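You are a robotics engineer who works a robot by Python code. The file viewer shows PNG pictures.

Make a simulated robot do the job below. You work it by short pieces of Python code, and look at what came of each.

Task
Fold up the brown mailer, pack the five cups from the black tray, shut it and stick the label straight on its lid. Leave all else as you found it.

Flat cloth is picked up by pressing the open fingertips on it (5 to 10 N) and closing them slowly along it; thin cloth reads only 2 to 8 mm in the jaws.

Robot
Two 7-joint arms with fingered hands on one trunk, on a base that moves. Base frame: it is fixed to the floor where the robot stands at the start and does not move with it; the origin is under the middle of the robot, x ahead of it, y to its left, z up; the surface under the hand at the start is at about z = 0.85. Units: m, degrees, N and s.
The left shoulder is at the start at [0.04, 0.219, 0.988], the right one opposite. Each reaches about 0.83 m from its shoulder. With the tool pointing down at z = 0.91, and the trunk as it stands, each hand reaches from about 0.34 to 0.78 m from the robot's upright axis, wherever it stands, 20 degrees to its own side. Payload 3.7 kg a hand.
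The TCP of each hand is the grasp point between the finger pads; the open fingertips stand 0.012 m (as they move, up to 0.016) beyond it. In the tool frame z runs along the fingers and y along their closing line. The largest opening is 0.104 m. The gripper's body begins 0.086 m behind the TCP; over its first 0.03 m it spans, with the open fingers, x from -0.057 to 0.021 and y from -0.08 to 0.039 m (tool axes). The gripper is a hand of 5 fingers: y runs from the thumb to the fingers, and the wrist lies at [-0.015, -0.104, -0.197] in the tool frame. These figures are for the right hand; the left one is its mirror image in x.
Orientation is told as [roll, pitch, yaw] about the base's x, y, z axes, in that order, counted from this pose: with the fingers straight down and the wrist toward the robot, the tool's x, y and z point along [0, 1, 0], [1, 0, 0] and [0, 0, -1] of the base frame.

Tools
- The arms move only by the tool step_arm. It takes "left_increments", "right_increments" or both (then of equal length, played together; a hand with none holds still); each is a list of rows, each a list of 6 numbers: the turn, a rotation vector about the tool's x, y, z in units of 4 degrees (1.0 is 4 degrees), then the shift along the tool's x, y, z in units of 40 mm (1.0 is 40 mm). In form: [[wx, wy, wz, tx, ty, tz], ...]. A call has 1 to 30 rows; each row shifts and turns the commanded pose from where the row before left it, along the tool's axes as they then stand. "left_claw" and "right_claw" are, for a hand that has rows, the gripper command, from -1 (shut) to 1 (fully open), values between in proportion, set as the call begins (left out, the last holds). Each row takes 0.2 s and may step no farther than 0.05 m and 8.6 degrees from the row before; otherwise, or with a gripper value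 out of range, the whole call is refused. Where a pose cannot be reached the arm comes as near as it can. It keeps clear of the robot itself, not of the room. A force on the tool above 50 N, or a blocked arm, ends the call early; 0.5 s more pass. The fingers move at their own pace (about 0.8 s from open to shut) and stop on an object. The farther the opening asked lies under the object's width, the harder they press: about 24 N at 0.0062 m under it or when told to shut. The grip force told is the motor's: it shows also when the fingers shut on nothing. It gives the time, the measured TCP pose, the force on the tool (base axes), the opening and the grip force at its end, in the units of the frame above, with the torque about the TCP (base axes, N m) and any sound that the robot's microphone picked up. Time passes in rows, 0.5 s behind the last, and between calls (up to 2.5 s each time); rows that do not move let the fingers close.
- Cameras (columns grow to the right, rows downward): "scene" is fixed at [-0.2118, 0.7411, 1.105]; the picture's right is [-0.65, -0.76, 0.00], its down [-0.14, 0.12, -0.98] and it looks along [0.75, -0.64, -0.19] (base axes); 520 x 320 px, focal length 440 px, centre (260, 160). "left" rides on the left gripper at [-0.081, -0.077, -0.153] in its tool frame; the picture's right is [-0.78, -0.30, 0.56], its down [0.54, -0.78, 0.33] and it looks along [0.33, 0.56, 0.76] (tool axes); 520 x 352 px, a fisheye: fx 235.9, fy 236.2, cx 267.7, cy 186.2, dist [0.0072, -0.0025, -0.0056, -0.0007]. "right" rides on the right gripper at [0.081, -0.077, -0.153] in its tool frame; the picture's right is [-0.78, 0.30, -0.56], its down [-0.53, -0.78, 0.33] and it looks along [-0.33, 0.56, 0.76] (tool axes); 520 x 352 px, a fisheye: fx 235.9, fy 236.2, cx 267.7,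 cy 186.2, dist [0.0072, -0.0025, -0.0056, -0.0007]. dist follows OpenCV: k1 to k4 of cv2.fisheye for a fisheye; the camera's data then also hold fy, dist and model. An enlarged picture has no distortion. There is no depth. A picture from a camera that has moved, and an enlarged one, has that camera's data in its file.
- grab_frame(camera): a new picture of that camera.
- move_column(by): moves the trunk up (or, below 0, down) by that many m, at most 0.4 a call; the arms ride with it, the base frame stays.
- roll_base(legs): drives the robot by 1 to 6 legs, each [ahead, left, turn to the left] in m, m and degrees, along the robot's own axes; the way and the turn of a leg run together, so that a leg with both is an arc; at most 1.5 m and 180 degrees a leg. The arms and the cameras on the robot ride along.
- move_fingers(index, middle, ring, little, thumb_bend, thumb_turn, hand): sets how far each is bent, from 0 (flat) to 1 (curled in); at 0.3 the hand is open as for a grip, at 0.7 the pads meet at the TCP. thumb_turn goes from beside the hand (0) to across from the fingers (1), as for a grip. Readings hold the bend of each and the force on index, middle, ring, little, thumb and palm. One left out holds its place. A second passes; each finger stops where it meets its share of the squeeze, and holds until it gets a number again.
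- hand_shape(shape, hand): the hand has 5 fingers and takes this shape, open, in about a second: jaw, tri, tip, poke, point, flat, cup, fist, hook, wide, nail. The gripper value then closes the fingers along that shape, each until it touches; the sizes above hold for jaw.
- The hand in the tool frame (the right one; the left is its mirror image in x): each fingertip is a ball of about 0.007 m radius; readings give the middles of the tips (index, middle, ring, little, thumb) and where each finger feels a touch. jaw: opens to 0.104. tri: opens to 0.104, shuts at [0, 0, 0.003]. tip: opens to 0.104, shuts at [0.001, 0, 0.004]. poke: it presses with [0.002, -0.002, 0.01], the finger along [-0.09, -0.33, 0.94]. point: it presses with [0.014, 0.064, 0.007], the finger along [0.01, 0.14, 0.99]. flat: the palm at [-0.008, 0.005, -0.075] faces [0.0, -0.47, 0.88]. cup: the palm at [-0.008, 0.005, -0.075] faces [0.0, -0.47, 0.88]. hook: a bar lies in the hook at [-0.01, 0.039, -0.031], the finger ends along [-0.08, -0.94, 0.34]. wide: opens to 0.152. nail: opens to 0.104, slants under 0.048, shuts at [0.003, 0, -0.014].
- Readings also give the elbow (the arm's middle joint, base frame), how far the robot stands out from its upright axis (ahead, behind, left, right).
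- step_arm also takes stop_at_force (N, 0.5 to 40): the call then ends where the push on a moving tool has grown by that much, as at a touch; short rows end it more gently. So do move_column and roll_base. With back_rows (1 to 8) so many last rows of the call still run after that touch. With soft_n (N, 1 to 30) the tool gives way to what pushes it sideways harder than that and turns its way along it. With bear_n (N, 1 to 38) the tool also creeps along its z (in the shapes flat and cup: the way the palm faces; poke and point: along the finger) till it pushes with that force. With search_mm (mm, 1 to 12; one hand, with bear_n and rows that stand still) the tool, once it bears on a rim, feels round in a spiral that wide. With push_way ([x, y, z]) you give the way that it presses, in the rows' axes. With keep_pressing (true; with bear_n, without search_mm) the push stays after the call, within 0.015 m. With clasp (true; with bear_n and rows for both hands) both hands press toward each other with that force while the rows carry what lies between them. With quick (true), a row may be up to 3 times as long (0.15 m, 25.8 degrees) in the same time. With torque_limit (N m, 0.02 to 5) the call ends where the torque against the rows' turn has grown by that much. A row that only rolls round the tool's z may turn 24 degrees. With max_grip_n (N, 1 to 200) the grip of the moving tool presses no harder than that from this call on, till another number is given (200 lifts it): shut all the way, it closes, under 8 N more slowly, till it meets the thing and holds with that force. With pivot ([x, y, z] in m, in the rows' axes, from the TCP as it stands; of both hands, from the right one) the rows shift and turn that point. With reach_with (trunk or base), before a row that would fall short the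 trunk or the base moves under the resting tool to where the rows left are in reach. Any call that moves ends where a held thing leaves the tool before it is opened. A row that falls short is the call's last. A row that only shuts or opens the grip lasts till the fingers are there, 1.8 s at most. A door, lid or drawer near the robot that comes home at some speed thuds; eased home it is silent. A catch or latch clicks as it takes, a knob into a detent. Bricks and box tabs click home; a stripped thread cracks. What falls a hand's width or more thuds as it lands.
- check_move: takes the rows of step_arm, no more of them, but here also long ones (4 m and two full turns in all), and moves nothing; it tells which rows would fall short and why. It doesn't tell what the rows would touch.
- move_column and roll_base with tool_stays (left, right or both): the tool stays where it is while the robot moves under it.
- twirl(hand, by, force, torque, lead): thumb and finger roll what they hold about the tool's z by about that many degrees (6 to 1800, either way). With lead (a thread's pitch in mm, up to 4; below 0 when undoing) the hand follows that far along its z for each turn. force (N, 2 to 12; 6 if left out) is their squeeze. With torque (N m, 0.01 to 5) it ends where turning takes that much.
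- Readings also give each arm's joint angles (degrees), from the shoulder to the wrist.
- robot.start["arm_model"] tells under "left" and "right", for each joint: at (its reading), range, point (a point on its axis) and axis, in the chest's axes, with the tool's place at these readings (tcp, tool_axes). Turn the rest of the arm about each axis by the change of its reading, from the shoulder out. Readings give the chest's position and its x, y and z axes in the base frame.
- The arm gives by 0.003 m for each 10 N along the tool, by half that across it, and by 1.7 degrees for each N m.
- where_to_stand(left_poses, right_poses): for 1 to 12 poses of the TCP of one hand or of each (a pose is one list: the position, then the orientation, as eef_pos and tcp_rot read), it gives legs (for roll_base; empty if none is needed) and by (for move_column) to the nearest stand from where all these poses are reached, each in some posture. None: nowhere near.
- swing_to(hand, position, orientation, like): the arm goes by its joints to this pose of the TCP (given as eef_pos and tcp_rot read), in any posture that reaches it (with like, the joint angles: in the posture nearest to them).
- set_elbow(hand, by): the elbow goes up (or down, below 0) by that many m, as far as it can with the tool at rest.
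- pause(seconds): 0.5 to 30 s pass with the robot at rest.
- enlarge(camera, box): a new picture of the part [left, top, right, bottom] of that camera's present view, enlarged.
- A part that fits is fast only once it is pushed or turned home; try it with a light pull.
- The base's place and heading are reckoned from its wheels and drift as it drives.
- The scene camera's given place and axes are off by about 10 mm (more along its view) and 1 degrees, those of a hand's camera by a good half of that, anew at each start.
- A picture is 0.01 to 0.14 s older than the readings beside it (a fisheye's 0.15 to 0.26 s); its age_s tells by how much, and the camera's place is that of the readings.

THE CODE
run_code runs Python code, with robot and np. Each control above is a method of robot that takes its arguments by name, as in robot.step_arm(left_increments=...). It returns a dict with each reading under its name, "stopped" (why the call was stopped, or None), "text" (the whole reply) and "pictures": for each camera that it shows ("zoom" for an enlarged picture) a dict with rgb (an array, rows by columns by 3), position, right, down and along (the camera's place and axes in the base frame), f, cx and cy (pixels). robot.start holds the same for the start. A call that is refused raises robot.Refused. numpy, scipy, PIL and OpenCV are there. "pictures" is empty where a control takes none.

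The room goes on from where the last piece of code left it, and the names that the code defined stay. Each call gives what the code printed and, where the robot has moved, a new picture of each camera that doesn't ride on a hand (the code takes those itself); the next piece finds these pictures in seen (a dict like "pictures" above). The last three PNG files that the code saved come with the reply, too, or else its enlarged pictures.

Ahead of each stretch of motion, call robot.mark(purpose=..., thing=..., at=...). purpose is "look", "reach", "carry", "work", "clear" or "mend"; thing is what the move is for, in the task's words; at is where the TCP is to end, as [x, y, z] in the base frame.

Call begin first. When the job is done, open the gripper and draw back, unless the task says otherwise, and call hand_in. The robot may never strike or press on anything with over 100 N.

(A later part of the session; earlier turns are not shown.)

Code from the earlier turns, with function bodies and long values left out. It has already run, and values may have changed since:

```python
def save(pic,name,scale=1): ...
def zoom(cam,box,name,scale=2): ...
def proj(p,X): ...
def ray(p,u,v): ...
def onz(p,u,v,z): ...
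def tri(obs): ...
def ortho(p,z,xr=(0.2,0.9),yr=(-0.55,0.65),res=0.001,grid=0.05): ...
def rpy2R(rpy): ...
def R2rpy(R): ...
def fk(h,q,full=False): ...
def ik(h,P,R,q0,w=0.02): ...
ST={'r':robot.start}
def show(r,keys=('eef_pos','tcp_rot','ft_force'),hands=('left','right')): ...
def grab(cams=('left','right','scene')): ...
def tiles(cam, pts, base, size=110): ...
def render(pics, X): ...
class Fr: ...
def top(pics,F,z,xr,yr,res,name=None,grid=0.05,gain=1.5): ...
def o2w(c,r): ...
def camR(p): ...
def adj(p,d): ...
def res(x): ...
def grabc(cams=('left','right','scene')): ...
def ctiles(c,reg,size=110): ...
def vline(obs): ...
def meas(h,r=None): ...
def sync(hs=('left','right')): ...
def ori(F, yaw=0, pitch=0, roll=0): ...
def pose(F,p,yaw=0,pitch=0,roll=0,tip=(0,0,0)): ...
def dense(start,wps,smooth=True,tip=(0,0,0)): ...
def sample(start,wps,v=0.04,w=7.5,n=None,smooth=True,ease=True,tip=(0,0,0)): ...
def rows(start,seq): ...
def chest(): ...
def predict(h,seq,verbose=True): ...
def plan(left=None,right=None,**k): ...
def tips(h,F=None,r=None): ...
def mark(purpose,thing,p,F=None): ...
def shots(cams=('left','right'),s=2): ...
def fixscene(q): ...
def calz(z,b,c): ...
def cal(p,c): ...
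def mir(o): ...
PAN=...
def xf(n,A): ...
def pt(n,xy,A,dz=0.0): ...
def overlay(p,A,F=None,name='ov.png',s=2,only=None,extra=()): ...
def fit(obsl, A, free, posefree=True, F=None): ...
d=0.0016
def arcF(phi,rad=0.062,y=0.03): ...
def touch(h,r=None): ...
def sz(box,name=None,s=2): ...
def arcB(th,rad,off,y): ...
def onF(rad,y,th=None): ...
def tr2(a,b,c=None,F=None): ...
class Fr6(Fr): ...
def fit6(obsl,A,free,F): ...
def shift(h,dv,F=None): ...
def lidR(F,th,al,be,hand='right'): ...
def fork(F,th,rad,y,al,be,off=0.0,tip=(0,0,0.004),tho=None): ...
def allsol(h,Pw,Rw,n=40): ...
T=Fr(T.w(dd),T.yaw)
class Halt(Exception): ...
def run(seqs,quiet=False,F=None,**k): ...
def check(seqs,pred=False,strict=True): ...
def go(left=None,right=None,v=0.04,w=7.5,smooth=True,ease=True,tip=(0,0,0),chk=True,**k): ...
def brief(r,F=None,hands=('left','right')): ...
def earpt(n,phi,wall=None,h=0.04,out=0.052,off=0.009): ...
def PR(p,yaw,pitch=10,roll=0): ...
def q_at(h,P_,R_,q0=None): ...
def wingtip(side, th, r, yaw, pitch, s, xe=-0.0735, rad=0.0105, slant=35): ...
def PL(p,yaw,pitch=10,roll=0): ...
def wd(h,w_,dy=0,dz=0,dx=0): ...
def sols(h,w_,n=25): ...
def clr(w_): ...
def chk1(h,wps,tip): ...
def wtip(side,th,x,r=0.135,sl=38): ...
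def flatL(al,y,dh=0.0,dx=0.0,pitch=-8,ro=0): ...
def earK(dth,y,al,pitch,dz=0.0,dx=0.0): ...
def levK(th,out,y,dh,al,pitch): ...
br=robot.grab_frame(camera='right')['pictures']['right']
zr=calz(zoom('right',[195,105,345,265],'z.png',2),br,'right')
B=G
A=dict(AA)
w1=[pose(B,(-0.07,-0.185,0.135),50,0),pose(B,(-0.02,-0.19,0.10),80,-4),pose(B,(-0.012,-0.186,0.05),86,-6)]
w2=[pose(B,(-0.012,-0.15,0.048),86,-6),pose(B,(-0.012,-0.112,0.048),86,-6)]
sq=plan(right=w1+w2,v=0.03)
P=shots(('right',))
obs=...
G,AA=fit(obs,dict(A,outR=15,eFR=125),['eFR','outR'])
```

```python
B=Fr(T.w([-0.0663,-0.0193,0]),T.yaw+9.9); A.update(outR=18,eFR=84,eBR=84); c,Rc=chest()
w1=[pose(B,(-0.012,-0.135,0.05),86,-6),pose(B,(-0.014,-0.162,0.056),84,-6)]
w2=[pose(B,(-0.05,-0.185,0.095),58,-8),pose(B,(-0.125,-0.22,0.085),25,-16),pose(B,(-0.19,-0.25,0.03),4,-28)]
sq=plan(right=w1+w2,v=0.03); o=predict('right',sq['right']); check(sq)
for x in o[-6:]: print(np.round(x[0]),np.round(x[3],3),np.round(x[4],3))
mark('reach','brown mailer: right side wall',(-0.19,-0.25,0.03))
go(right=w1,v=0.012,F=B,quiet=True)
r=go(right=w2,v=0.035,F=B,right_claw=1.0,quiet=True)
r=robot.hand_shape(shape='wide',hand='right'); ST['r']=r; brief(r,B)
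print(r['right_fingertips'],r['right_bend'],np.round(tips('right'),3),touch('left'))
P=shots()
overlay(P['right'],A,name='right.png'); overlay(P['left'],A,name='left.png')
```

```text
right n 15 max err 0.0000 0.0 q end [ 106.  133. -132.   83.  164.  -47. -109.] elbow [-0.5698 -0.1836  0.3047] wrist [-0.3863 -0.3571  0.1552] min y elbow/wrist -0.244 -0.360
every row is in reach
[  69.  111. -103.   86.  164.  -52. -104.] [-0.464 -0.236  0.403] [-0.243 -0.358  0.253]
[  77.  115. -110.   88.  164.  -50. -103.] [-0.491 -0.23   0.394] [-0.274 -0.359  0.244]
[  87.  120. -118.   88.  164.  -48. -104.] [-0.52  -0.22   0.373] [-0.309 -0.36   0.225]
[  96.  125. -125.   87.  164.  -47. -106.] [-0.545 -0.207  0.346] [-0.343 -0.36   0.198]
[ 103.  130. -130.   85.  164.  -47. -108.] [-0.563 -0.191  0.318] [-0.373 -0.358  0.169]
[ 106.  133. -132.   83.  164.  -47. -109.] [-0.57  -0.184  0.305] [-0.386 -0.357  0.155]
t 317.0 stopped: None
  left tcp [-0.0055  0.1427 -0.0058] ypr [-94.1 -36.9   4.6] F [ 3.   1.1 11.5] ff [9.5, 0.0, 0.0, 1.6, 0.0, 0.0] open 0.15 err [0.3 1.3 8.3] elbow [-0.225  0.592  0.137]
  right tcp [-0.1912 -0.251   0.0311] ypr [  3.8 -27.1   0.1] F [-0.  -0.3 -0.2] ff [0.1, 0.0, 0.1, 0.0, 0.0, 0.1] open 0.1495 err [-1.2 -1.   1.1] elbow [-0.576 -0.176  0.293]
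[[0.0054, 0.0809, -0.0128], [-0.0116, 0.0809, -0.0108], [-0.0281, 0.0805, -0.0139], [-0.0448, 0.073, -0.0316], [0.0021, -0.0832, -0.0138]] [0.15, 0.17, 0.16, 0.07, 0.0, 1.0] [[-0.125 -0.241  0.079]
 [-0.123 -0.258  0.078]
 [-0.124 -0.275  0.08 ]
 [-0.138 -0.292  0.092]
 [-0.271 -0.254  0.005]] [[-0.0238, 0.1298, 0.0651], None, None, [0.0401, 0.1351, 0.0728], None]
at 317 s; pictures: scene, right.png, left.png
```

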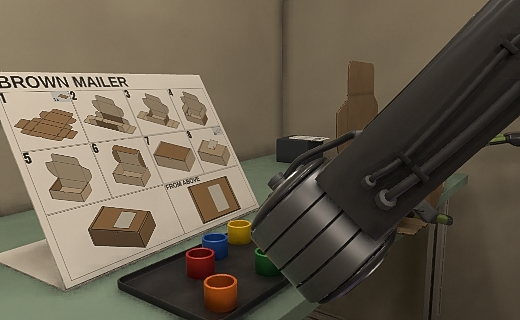

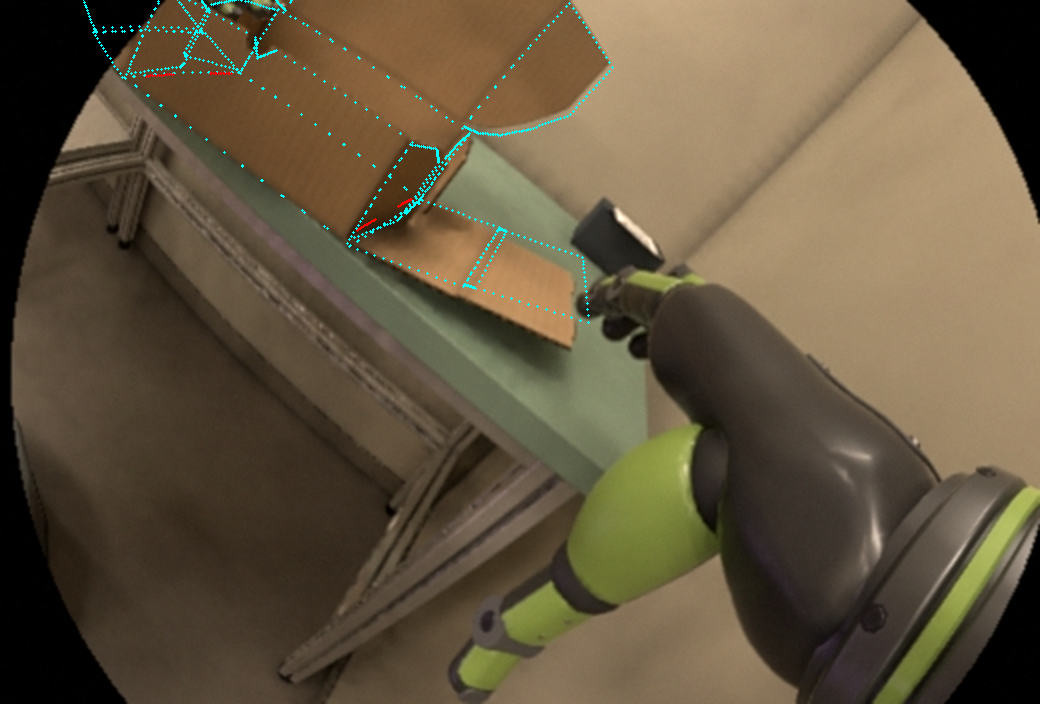

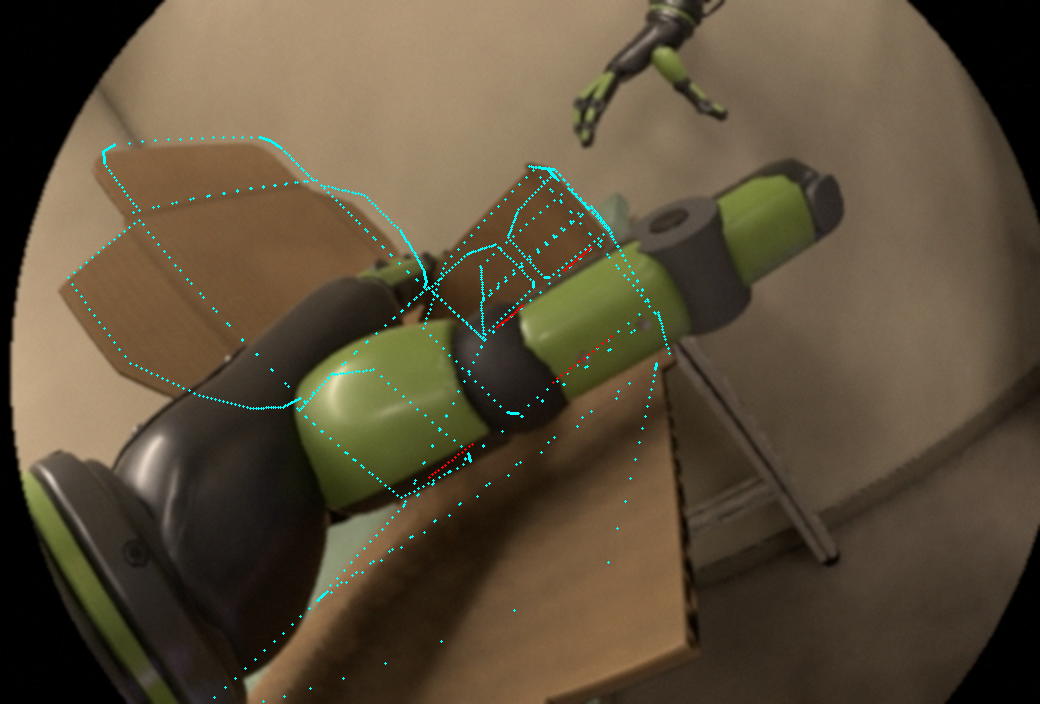

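```python
br=robot.grab_frame(camera='right')['pictures']['right']
zr=calz(zoom('right',[165,55,315,195],'z.png',2),br,'right')
obs=[(P['right'],(570,348),'inR',(-0.0712,-0.274),0),(P['right'],(573,272),'inR',(0.0712,-0.274),d),(P['right'],(458,297),'outR',(-0.0785,-0.1955),0),(P['right'],(348,243),'base',(-0.0785,-0.1212),0),(P['right'],(124,77),'base',(-0.0785,0.1212),0),(P['right'],(410,143),'front',(-0.151,-0.1187),0),(P['right'],(428,212),'eBR',(0.0805,-0.19),0)]
G,AA=fit(obs,dict(A,outR=10,eBR=70),['eBR','outR','brR'])
print(B.l(G.w(pt('inR',(-0.0712,-0.274),AA))),B.l(G.w(pt('inR',(-0.072,-0.26),AA))))
overlay(zr,AA,F=G,name='z2.png',only=['back','front','eBR','eFR','outR','inR'])
```

```text
origin in T [-0.0622 -0.0167  0.    ] yaw in T 10.28 {'eBR': 71.4, 'outR': 10.1, 'brR': 2.4} res [1.9 2.3 0.9 1.9 1.  2.5 8.3]
[-0.0649 -0.2696  0.0318] [-0.0658 -0.2559  0.0287]
at 319 s; pictures: z.png, z2.png
```

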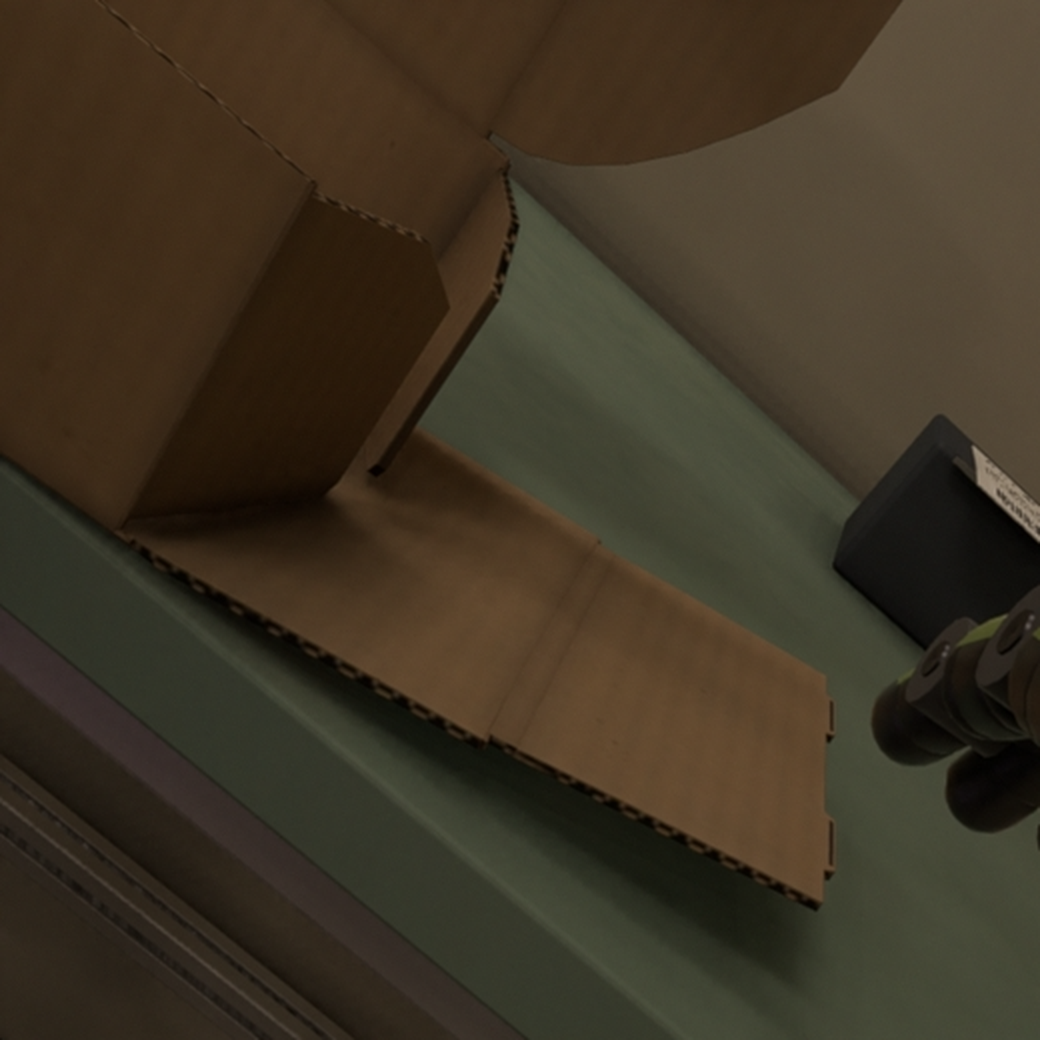

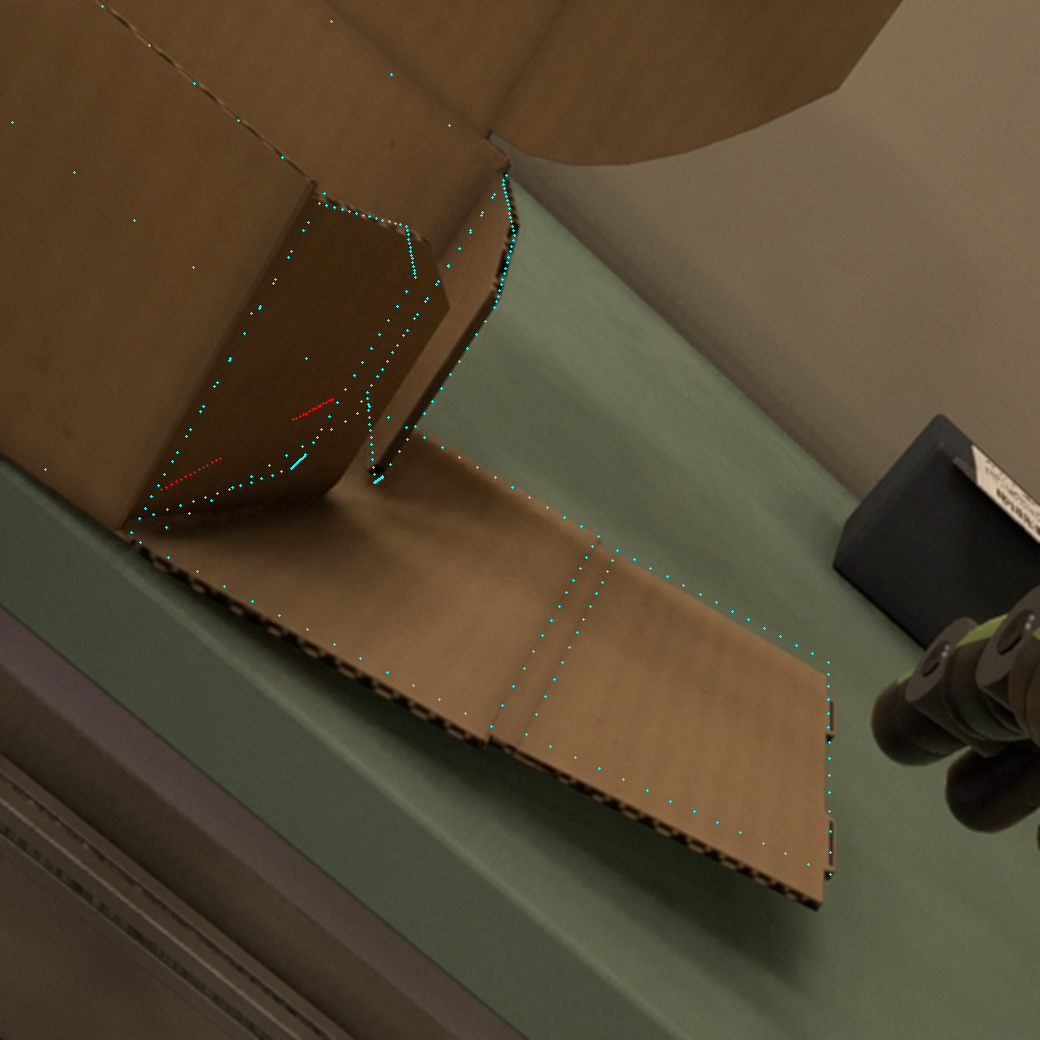

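```python
obs=[(zr,(820,905),'inR',(-0.0712,-0.274),0),(zr,(825,677),'inR',(0.0712,-0.274),d),(zr,(484,744),'outR',(-0.0785,-0.1955),0),(zr,(598,541),'outR',(0.0785,-0.1955),d),(zr,(124,531),'base',(-0.0785,-0.1212),0),(P['right'],(124,77),'base',(-0.0785,0.1212),0),(zr,(314,186),'front',(-0.151,-0.1187),0),(zr,(447,306),'eFR',(-0.133,-0.1915),0)]
G,AA=fit(obs,dict(A,outR=9,eFR=75),['eFR','outR'])
E=B.l(G.w(pt('inR',(-0.072,-0.262),AA))); print(E)
TW=np.array([0.0054,0.0809,-0.0128])
def PW(p,yaw,pitch,roll=0): return pose(B,p,yaw,pitch,roll,tip=TW)
ex=E[0]; ey=E[1]
w1=[PW((ex-0.035,ey,0.035),4,-31,-4),PW((ex-0.016,ey,0.0105),4,-33,-6)]
w2=[PW((ex,ey,0.0095),4,-33,-6),PW((ex+0.018,ey,0.010),4,-33,-6),PW((ex+0.024,ey+0.004,0.028),5,-33,-5),PW((ex+0.026,ey+0.010,0.044),6,-33,-4)]
sq=plan(right=w1+w2,tip=TW); check(sq)
mark('reach','brown mailer: right side wall',(ex,ey,0.01))
go(right=w1,tip=TW,v=0.025,F=B,quiet=True); print(np.round(tips('right'),4))
mark('work','brown mailer: right side wall',(ex+0.026,ey+0.01,0.044))
r=go(right=w2,tip=TW,v=0.008,F=B)
print(touch('left'),touch('right'),np.round(tips('right'),3))
P=shots()
AA=dict(A,eFR=84,eBR=84,outR=25)
overlay(P['right'],AA,name='right.png'); overlay(P['left'],AA,name='left.png')
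```

```text
origin in T [-0.0638 -0.0172  0.    ] yaw in T 9.64 {'eFR': 76.6, 'outR': 8.0} res [1.6 0.1 1.2 1.1 2.4 1.1 0.7 0.8]
[-0.0703 -0.2581  0.0248]
every row is in reach
[[-0.0886 -0.259   0.0126]
 [-0.087  -0.2768  0.0131]
 [-0.0891 -0.2923  0.0174]
 [-0.1045 -0.3091  0.0346]
 [-0.2284 -0.2738 -0.0749]]
t 323.2 stopped: None
  left tcp [-0.0064  0.1429 -0.0046] ypr [-94.3 -36.8   5. ] F [ 0.9  1.4 12. ] ff [7.7, 0.0, 0.1, 4.5, 0.0, 0.1] open 0.1495 err [-0.6  1.5  9.5] elbow [-0.225  0.592  0.137]
  right tcp [-0.108  -0.2614 -0.0109] ypr [  5.9 -32.   -3.8] F [ 0.1 -0.4 -0.6] ff [0.1, 0.4, 0.1, 0.1, 0.0, 0.0] open 0.1521 err [-3.6 -0.7 -0.4] elbow [-0.519 -0.167  0.204]
[[-0.0251, 0.1307, 0.0653], None, None, [0.0423, 0.1331, 0.0743], None] [None, [-0.0428, -0.2634, 0.0566], None, None, None] [[-0.047 -0.248  0.044]
 [-0.045 -0.264  0.046]
 [-0.045 -0.282  0.048]
 [-0.06  -0.3    0.065]
 [-0.186 -0.268 -0.043]]
at 323 s; pictures: scene, right.png, left.png
```

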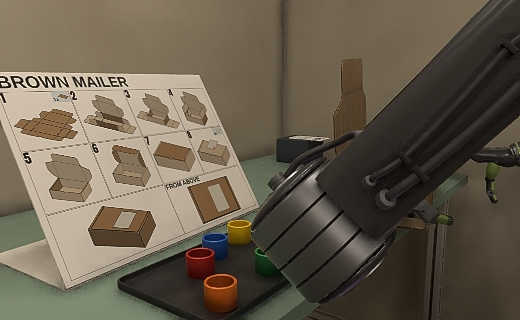

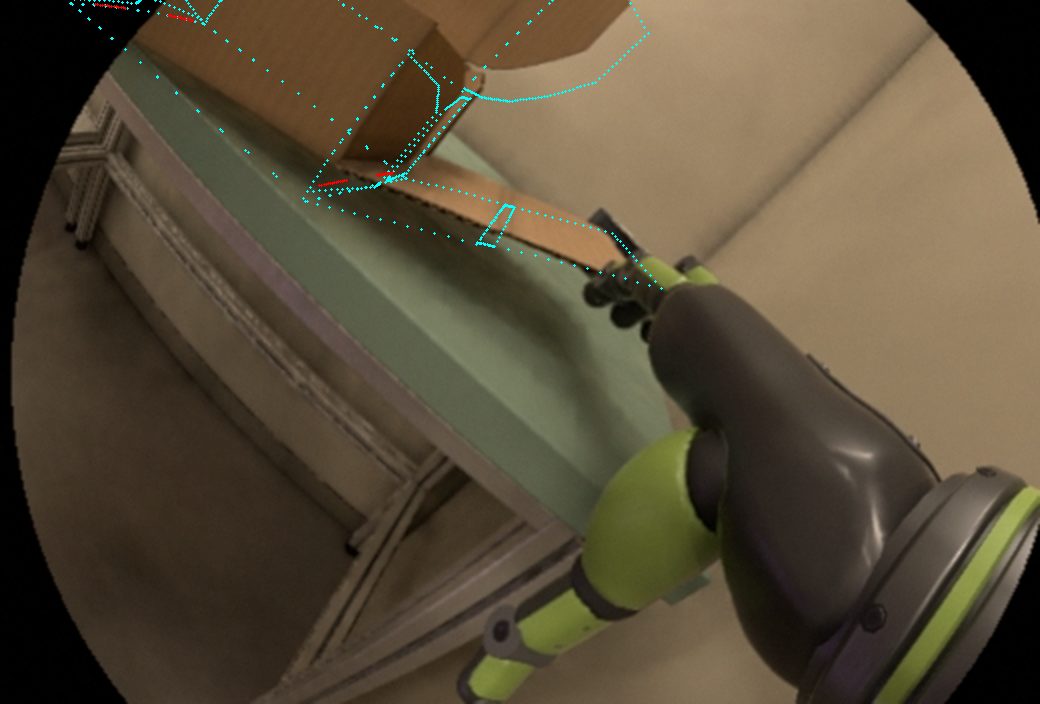

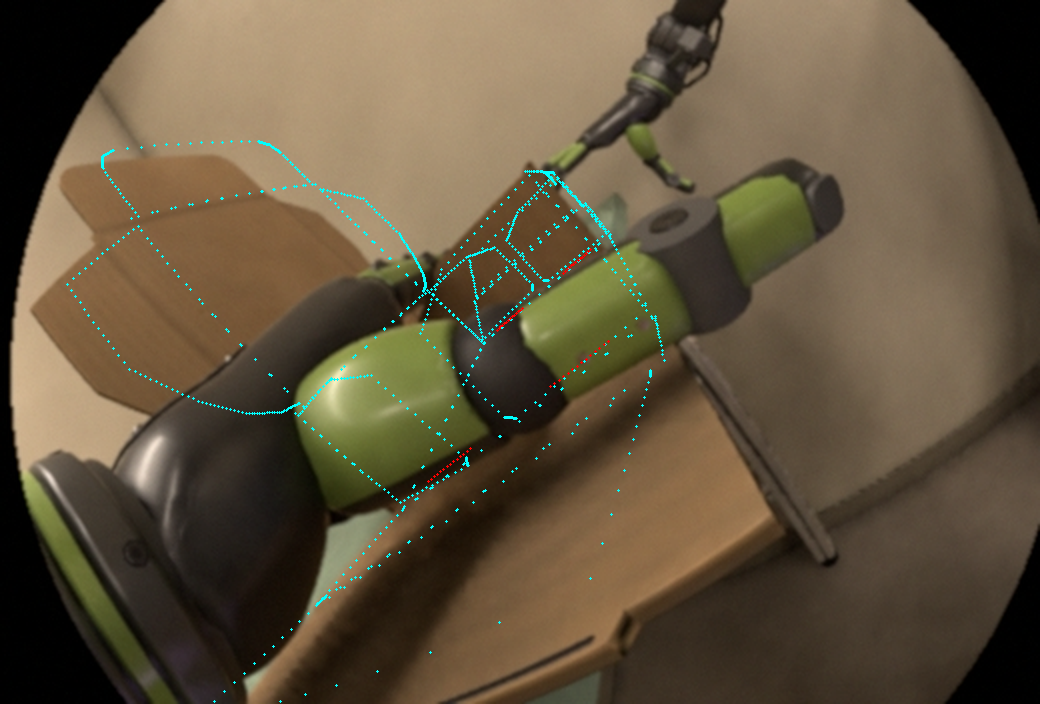

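```python
mark('mend','brown mailer: ears',B.l(shift('left',(0,-0.03,0),B)[0]))
go(right=[shift('right',(0,0,-0.024))],v=0.008,F=B,quiet=True)
r=go(left=[shift('left',(0,-0.001,0.0035),B)],v=0.003,F=B); print(touch('left'))
r=go(left=[shift('left',(0,-0.016,-0.0005),B)],v=0.005,F=B); print(touch('left'))
P=shots()
AA=dict(A,eFR=78,eBR=72,outR=12,eFL=100,eBL=92,outL=15)
overlay(P['right'],AA,name='right.png'); overlay(P['left'],AA,name='left.png')
```

```text
t 325.6 stopped: None
  left tcp [-0.0079  0.1414 -0.0031] ypr [-94.4 -36.5   5. ] F [ 0.5 -0.3  9.2] ff [4.6, 0.1, 0.1, 5.9, 0.0, 0.0] open 0.1493 err [-2.2  1.   7.5] elbow [-0.225  0.589  0.14 ]
  right tcp [-0.1081 -0.2613 -0.0339] ypr [  6.  -32.   -3.8] F [ 0.6 -0.2  0.2] ff [0.1, 0.1, 0.0, 0.1, 0.0, 0.1] open 0.1521 err [-3.7 -0.6  0.6] elbow [-0.507 -0.156  0.185]
[[-0.0263, 0.1283, 0.0656], None, None, [0.0395, 0.132, 0.0713], None]
t 327.2 stopped: None
  left tcp [-0.0045  0.1249 -0.0038] ypr [-93.9 -36.6   4.1] F [2.1 0.1 9.3] ff [9.2, 0.0, 0.0, 1.5, 0.0, 0.0] open 0.1496 err [1.3 0.5 7.3] elbow [-0.222  0.576  0.139]
  right tcp [-0.1076 -0.2613 -0.0343] ypr [  5.8 -31.9  -3.7] F [-0.4 -0.1  0.3] ff [0.5, 0.0, 0.1, 0.0, 0.0, 0.0] open 0.152 err [-3.2 -0.6  0.2] elbow [-0.508 -0.156  0.184]
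[[-0.0205, 0.1138, 0.0647], None, None, [0.0414, 0.1174, 0.0718], None]
at 327 s; pictures: scene, right.png, left.png
```

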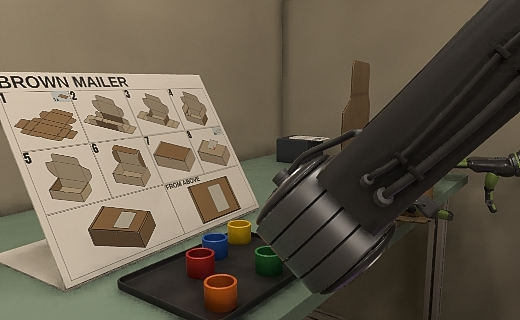

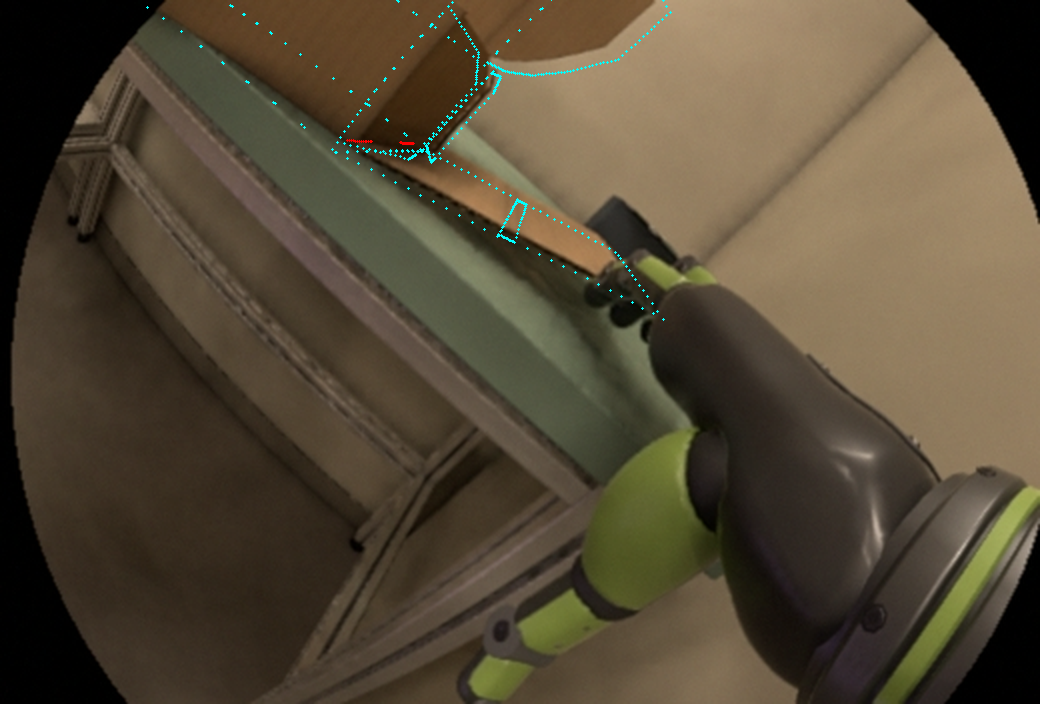

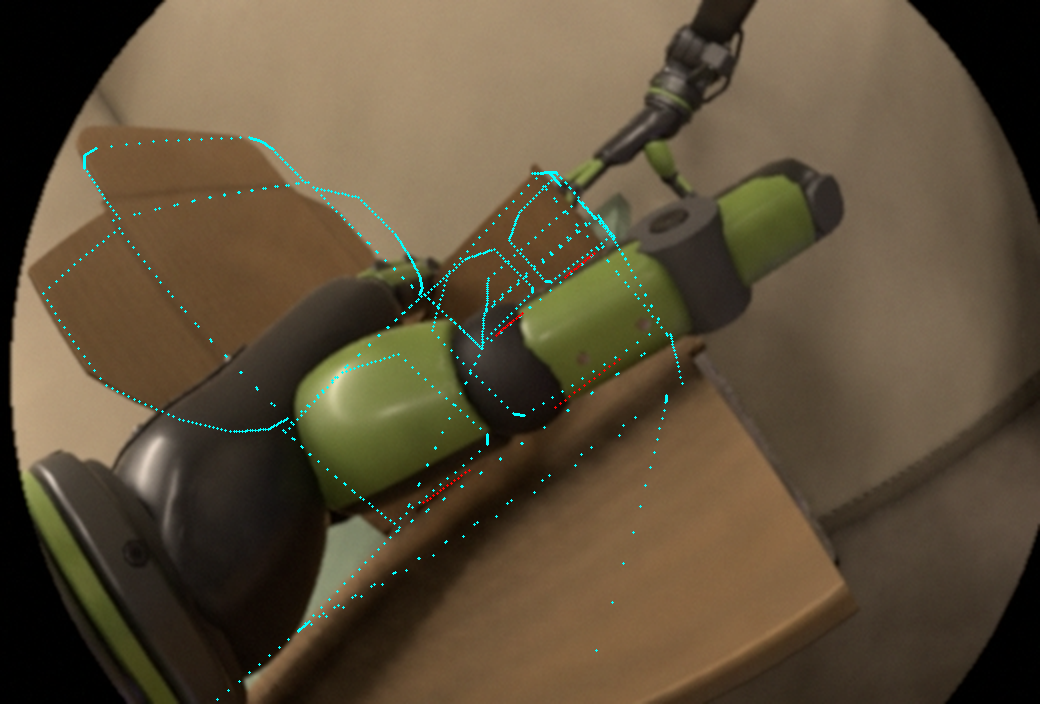

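```python
import inspect
print(A)
P=shots(['left','right'])
```

```text
{'front': np.float64(89.69191356399392), 'back': np.float64(87.19945089169568), 'lid': np.float64(1.2622200592656072), 'dustR': 0, 'dustL': 0, 'eBR': 84, 'eFR': 84, 'eBL': 68, 'outR': 18, 'eFL': 84, 'outL': 12, 'brL': np.float64(3.8418134196877225), 'brR': 3}
at 329 s; pictures: left.png, right.png
```

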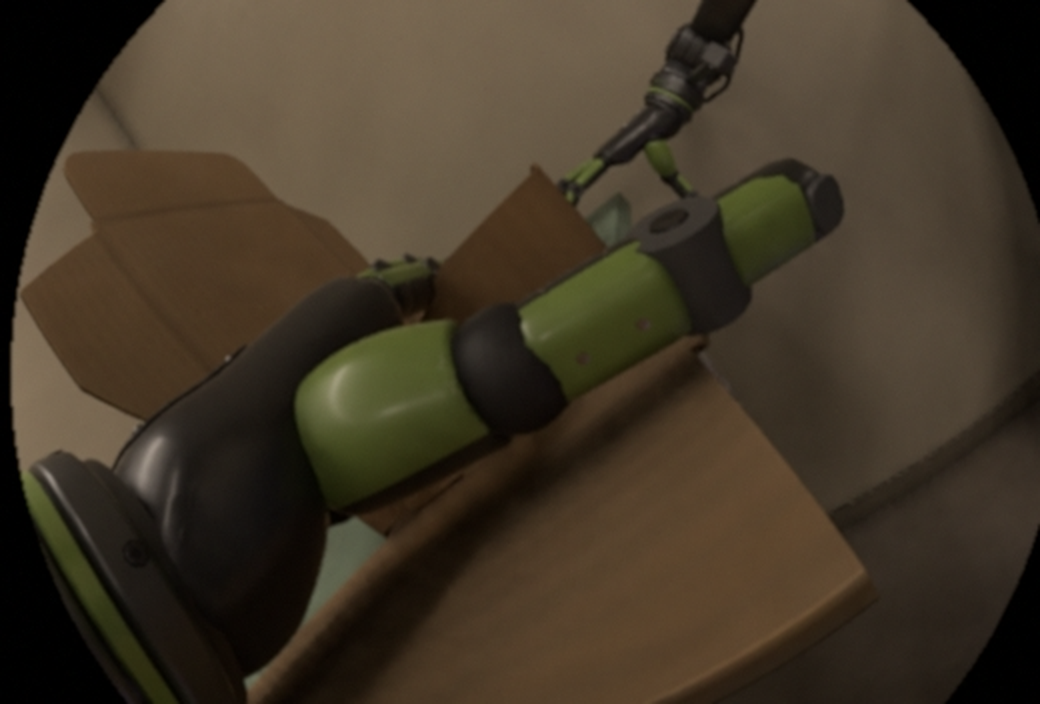

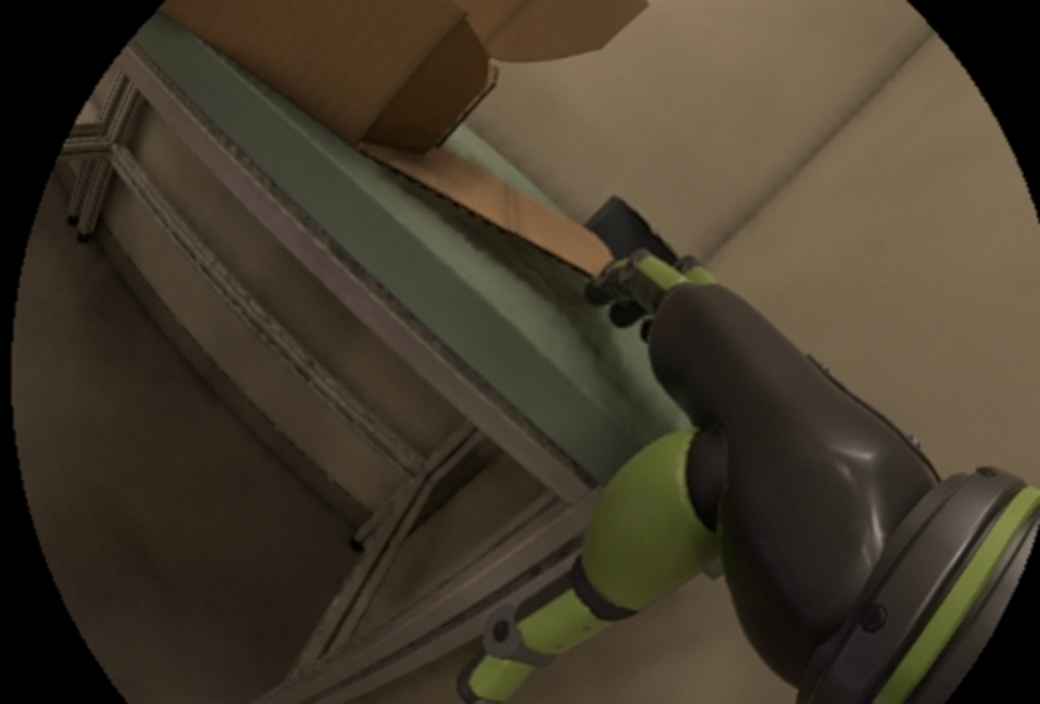

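```python
A.update(eFR=76,eBR=71,outR=9,outL=15,eFL=97,eBL=97,brL=0,brR=0)
P=grabc()
overlay(P['right'],A,name='ov.png')
overlay(P['left'],A,name='ov2.png')
z=sz([150,100,450,300],'sc.png')
print({k:(v[0],v[1],v[2],v[3]) for k,v in PAN.items()})
print(ST['r']['text'])
```

```text
{'base': (None, None, None, [(-0.0772, -0.121), (-0.0772, 0.121), (0.0772, 0.121), (0.0772, -0.121)]), 'front': ('base', (-0.0772, 0), (0, 1, 0), [(-0.0772, -0.1187), (-0.0772, 0.1187), (-0.151, 0.1187), (-0.151, 0.01), (-0.141, 0), (-0.151, -0.01), (-0.151, -0.1187)]), 'back': ('base', (0.0772, 0), (0, -1, 0), [(0.0772, -0.1187), (0.0772, 0.1187), (0.1505, 0.1187), (0.1505, -0.1187)]), 'lid': ('back', (0.1505, 0), (0, -1, 0), [(0.1505, -0.111), (0.1505, 0.111), (0.3025, 0.111), (0.3025, -0.111)]), 'tuck': ('lid', (0.3025, 0), (0, -1, 0), [(0.3025, -0.106), (0.3025, 0.106), (0.352, 0.106), (0.365, 0.1), (0.3705, 0.087), (0.3705, -0.087), (0.365, -0.1), (0.352, -0.106)]), 'eFL': ('front', (0, 0.1187), (1, 0, 0), [(-0.0805, 0.1187), (-0.0805, 0.188), (-0.084, 0.1915), (-0.133, 0.1915), (-0.1455, 0.167), (-0.149, 0.1187)]), 'eBL': ('back', (0, 0.1187), (1, 0, 0), [(0.0805, 0.1187), (0.0805, 0.188), (0.084, 0.1915), (0.133, 0.1915), (0.1455, 0.167), (0.149, 0.1187)]), 'dustL': ('lid', (0, 0.111), (1, 0, 0), [(0.153, 0.111), (0.156, 0.125), (0.166, 0.141), (0.186, 0.158), (0.217, 0.1755), (0.273, 0.1755), (0.295, 0.111)]), 'outL': ('base', (0, 0.1212), (1, 0, 0), [(-0.0785, 0.1212), (0.0785, 0.1212), (0.0785, 0.1955), (-0.0785, 0.1955)]), 'brL': ('outL', (0, 0.1955), (1, 0, 0), [(-0.0745, 0.1955), (0.0745, 0.1955), (0.0745, 0.2025), (-0.0745, 0.2025)]), 'inL': ('brL', (0, 0.2025), (1, 0, 0), [(-0.0745, 0.2025), (0.0745, 0.2025), (0.0712, 0.274), (-0.0712, 0.274)]), 'eFR': ('front', (0, -0.1187), (-1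, 0, 0), [(-0.0805, -0.1187), (-0.0805, -0.188), (-0.084, -0.1915), (-0.133, -0.1915), (-0.1455, -0.167), (-0.149, -0.1187)]), 'eBR': ('back', (0, -0.1187), (-1, 0, 0), [(0.0805, -0.1187), (0.0805, -0.188), (0.084, -0.1915), (0.133, -0.1915), (0.1455, -0.167), (0.149, -0.1187)]), 'dustR': ('lid', (0, -0.111), (-1, 0, 0), [(0.153, -0.111), (0.156, -0.125), (0.166, -0.141), (0.186, -0.158), (0.217, -0.1755), (0.273, -0.1755), (0.295, -0.111)]), 'outR': ('base', (0, -0.1212), (-1, 0, 0), [(-0.0785, -0.1212), (0.0785, -0.1212), (0.0785, -0.1955), (-0.0785, -0.1955)]), 'brR': ('outR', (0, -0.1955), (-1, 0, 0), [(-0.0745, -0.1955), (0.0745, -0.1955), (0.0745, -0.2025), (-0.0745, -0.2025)]), 'inR': ('brR', (0, -0.2025), (-1, 0, 0), [(-0.0745, -0.2025), (0.0745, -0.2025), (0.0712, -0.274), (-0.0712, -0.274)])}
clock: 327.2
left_eef_pos: [0.2459, 0.0373, 0.8462]
left_tcp_rot: [4.1, -36.6, -72.5]
left_ft_force: [1.9, 0.8, 9.3]
left_ft_torque: [-0.24, 0.16, 0.01]
left_opening: 0.1496
left_grip_force: 5.6
left_shape: fingers
left_bend: [0.05, 0.0, 0.0, 0.0, 0.33, 0.02]
left_finger forces: [9.2, 0.0, 0.0, 1.5, 0.0, 0.0]
left_fingertips: [[-0.0079, 0.09, -0.0173], [0.0112, 0.1059, -0.0201], [0.033, 0.0983, -0.0238], [0.05, 0.0802, -0.0409], [-0.1084, -0.0253, -0.0786]]
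left_touch: [[-0.0118, 0.0507, -0.0487], -, -, [0.0503, 0.0486, -0.0546], -]
left_joint angles: [41.1, 12.8, -82.8, 88.5, 83.5, -13.8, -46.2]
left_elbow: [0.025, 0.4747, 0.9894]
right_eef_pos: [0.2905, -0.36, 0.8157]
right_tcp_rot: [-3.7, -31.9, 27.2]
right_ft_force: [-0.3, -0.2, 0.3]
right_ft_torque: [0.0, 0.02, -0.01]
right_opening: 0.152
right_grip_force: 0.1
right_shape: wide
right_bend: [0.15, 0.16, 0.13, 0.0, 0.0, 1.0]
right_finger forces: [0.5, 0.0, 0.1, 0.0, 0.0, 0.0]
right_fingertips: [[0.0065, 0.0815, -0.0143], [-0.0108, 0.084, -0.0128], [-0.028, 0.0825, -0.0165], [-0.046, 0.0777, -0.0381], [0.0002, -0.0833, -0.0146]]
right_touch: [[0.0095, 0.0875, -0.0128], -, -, -, -]
right_joint angles: [141.4, 138.0, -140.3, 70.9, 136.2, -50.1, -101.5]
right_elbow: [-0.1107, -0.2991, 1.0338]
left joints allow a turn about the tool's z of: [0.0, 0.0]
trunk travel left (down, up): [-0.46, 0.011]
robot x, y, heading: [-0.1444, 0.1474, 15.2]
stands out: [0.397, 0.299, 0.33, 0.693]
chest position: [-0.1414, 0.1477, 1.2222]
chest axes: [[0.9638, 0.2665, -0.0002], [-0.2665, 0.9638, 0.0018], [0.0007, -0.0016, 1.0]]
stops so far: 2
at 330 s; pictures: ov.png, ov2.png, sc.png
```

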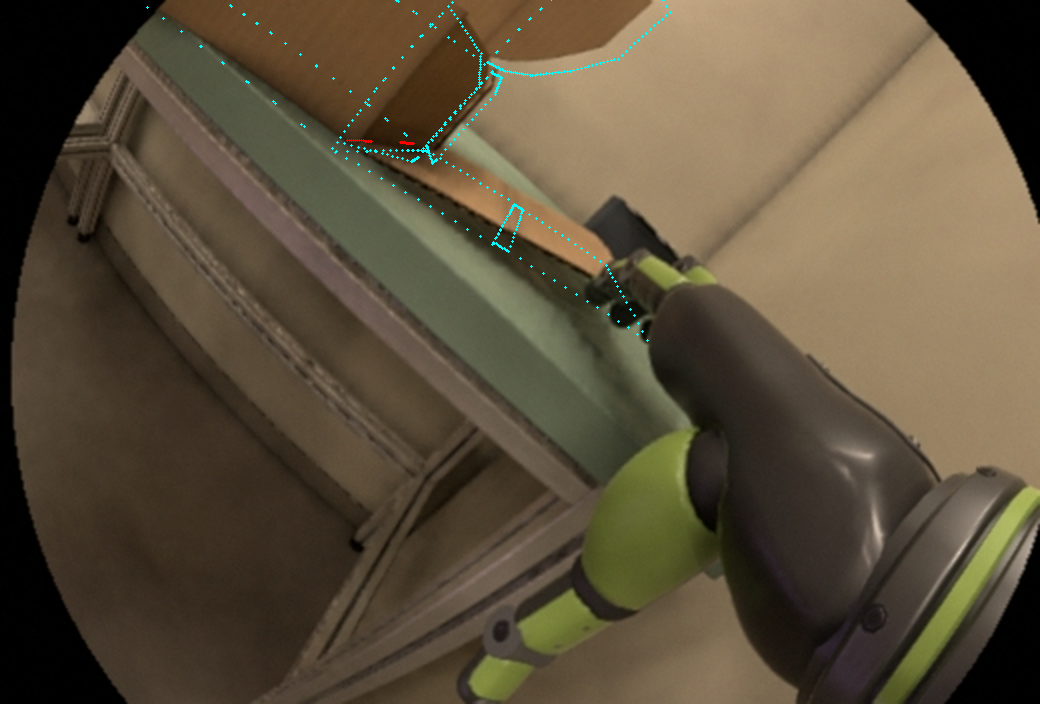

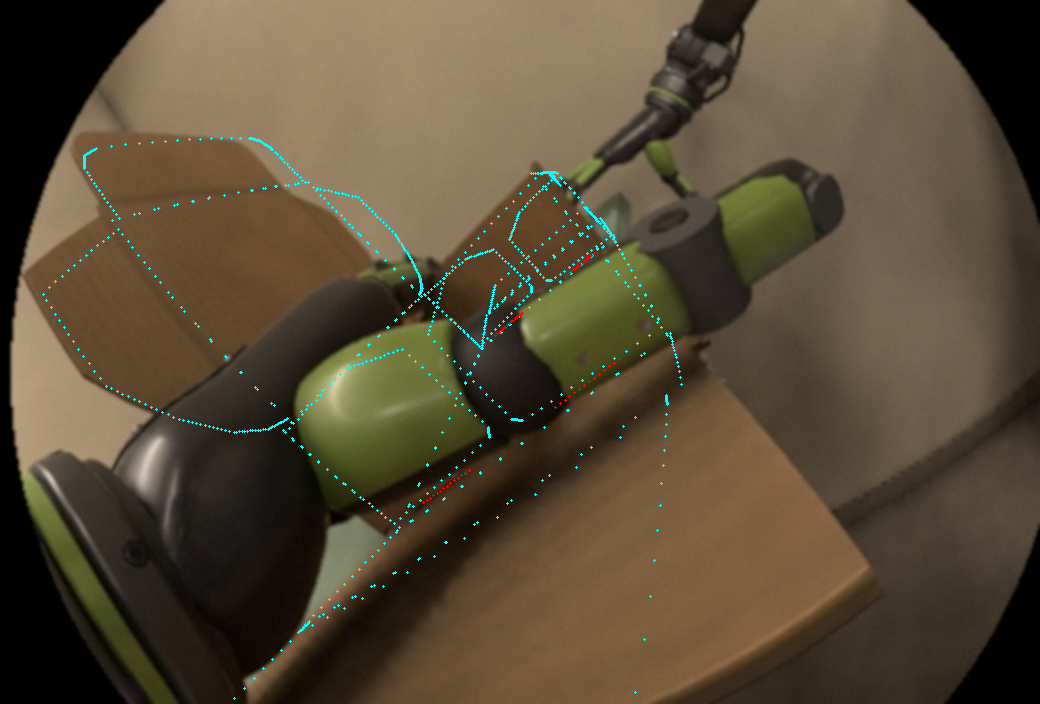

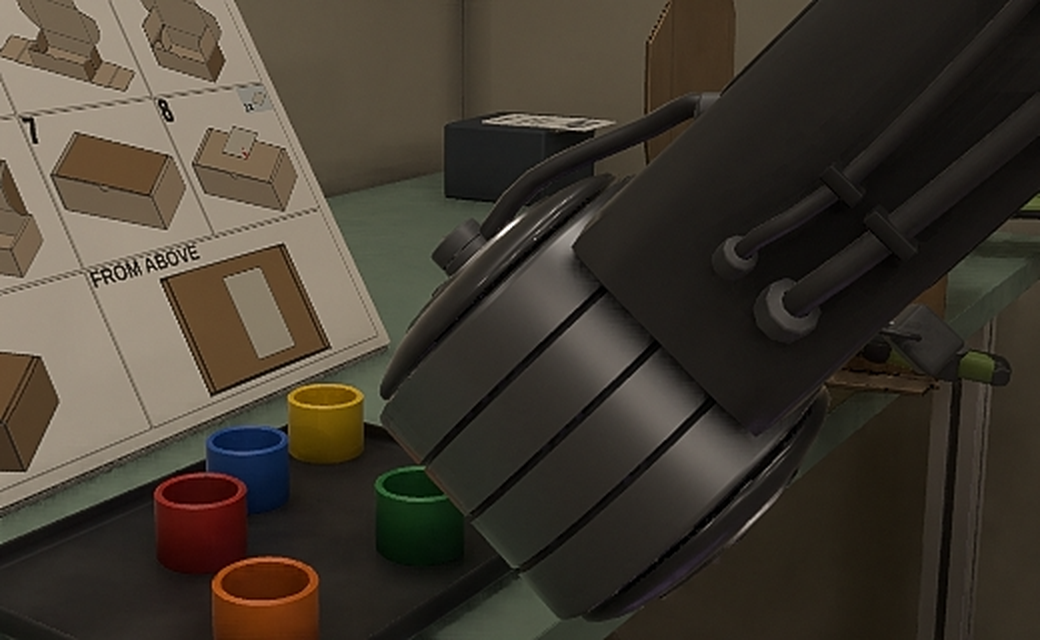

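```python
P=shots()
zr=calz(zoom('right',[130,0,330,150],'zr.png',2),P['right'],'right')
```

```text
at 330 s; pictures: left.png, right.png, zr.png
```

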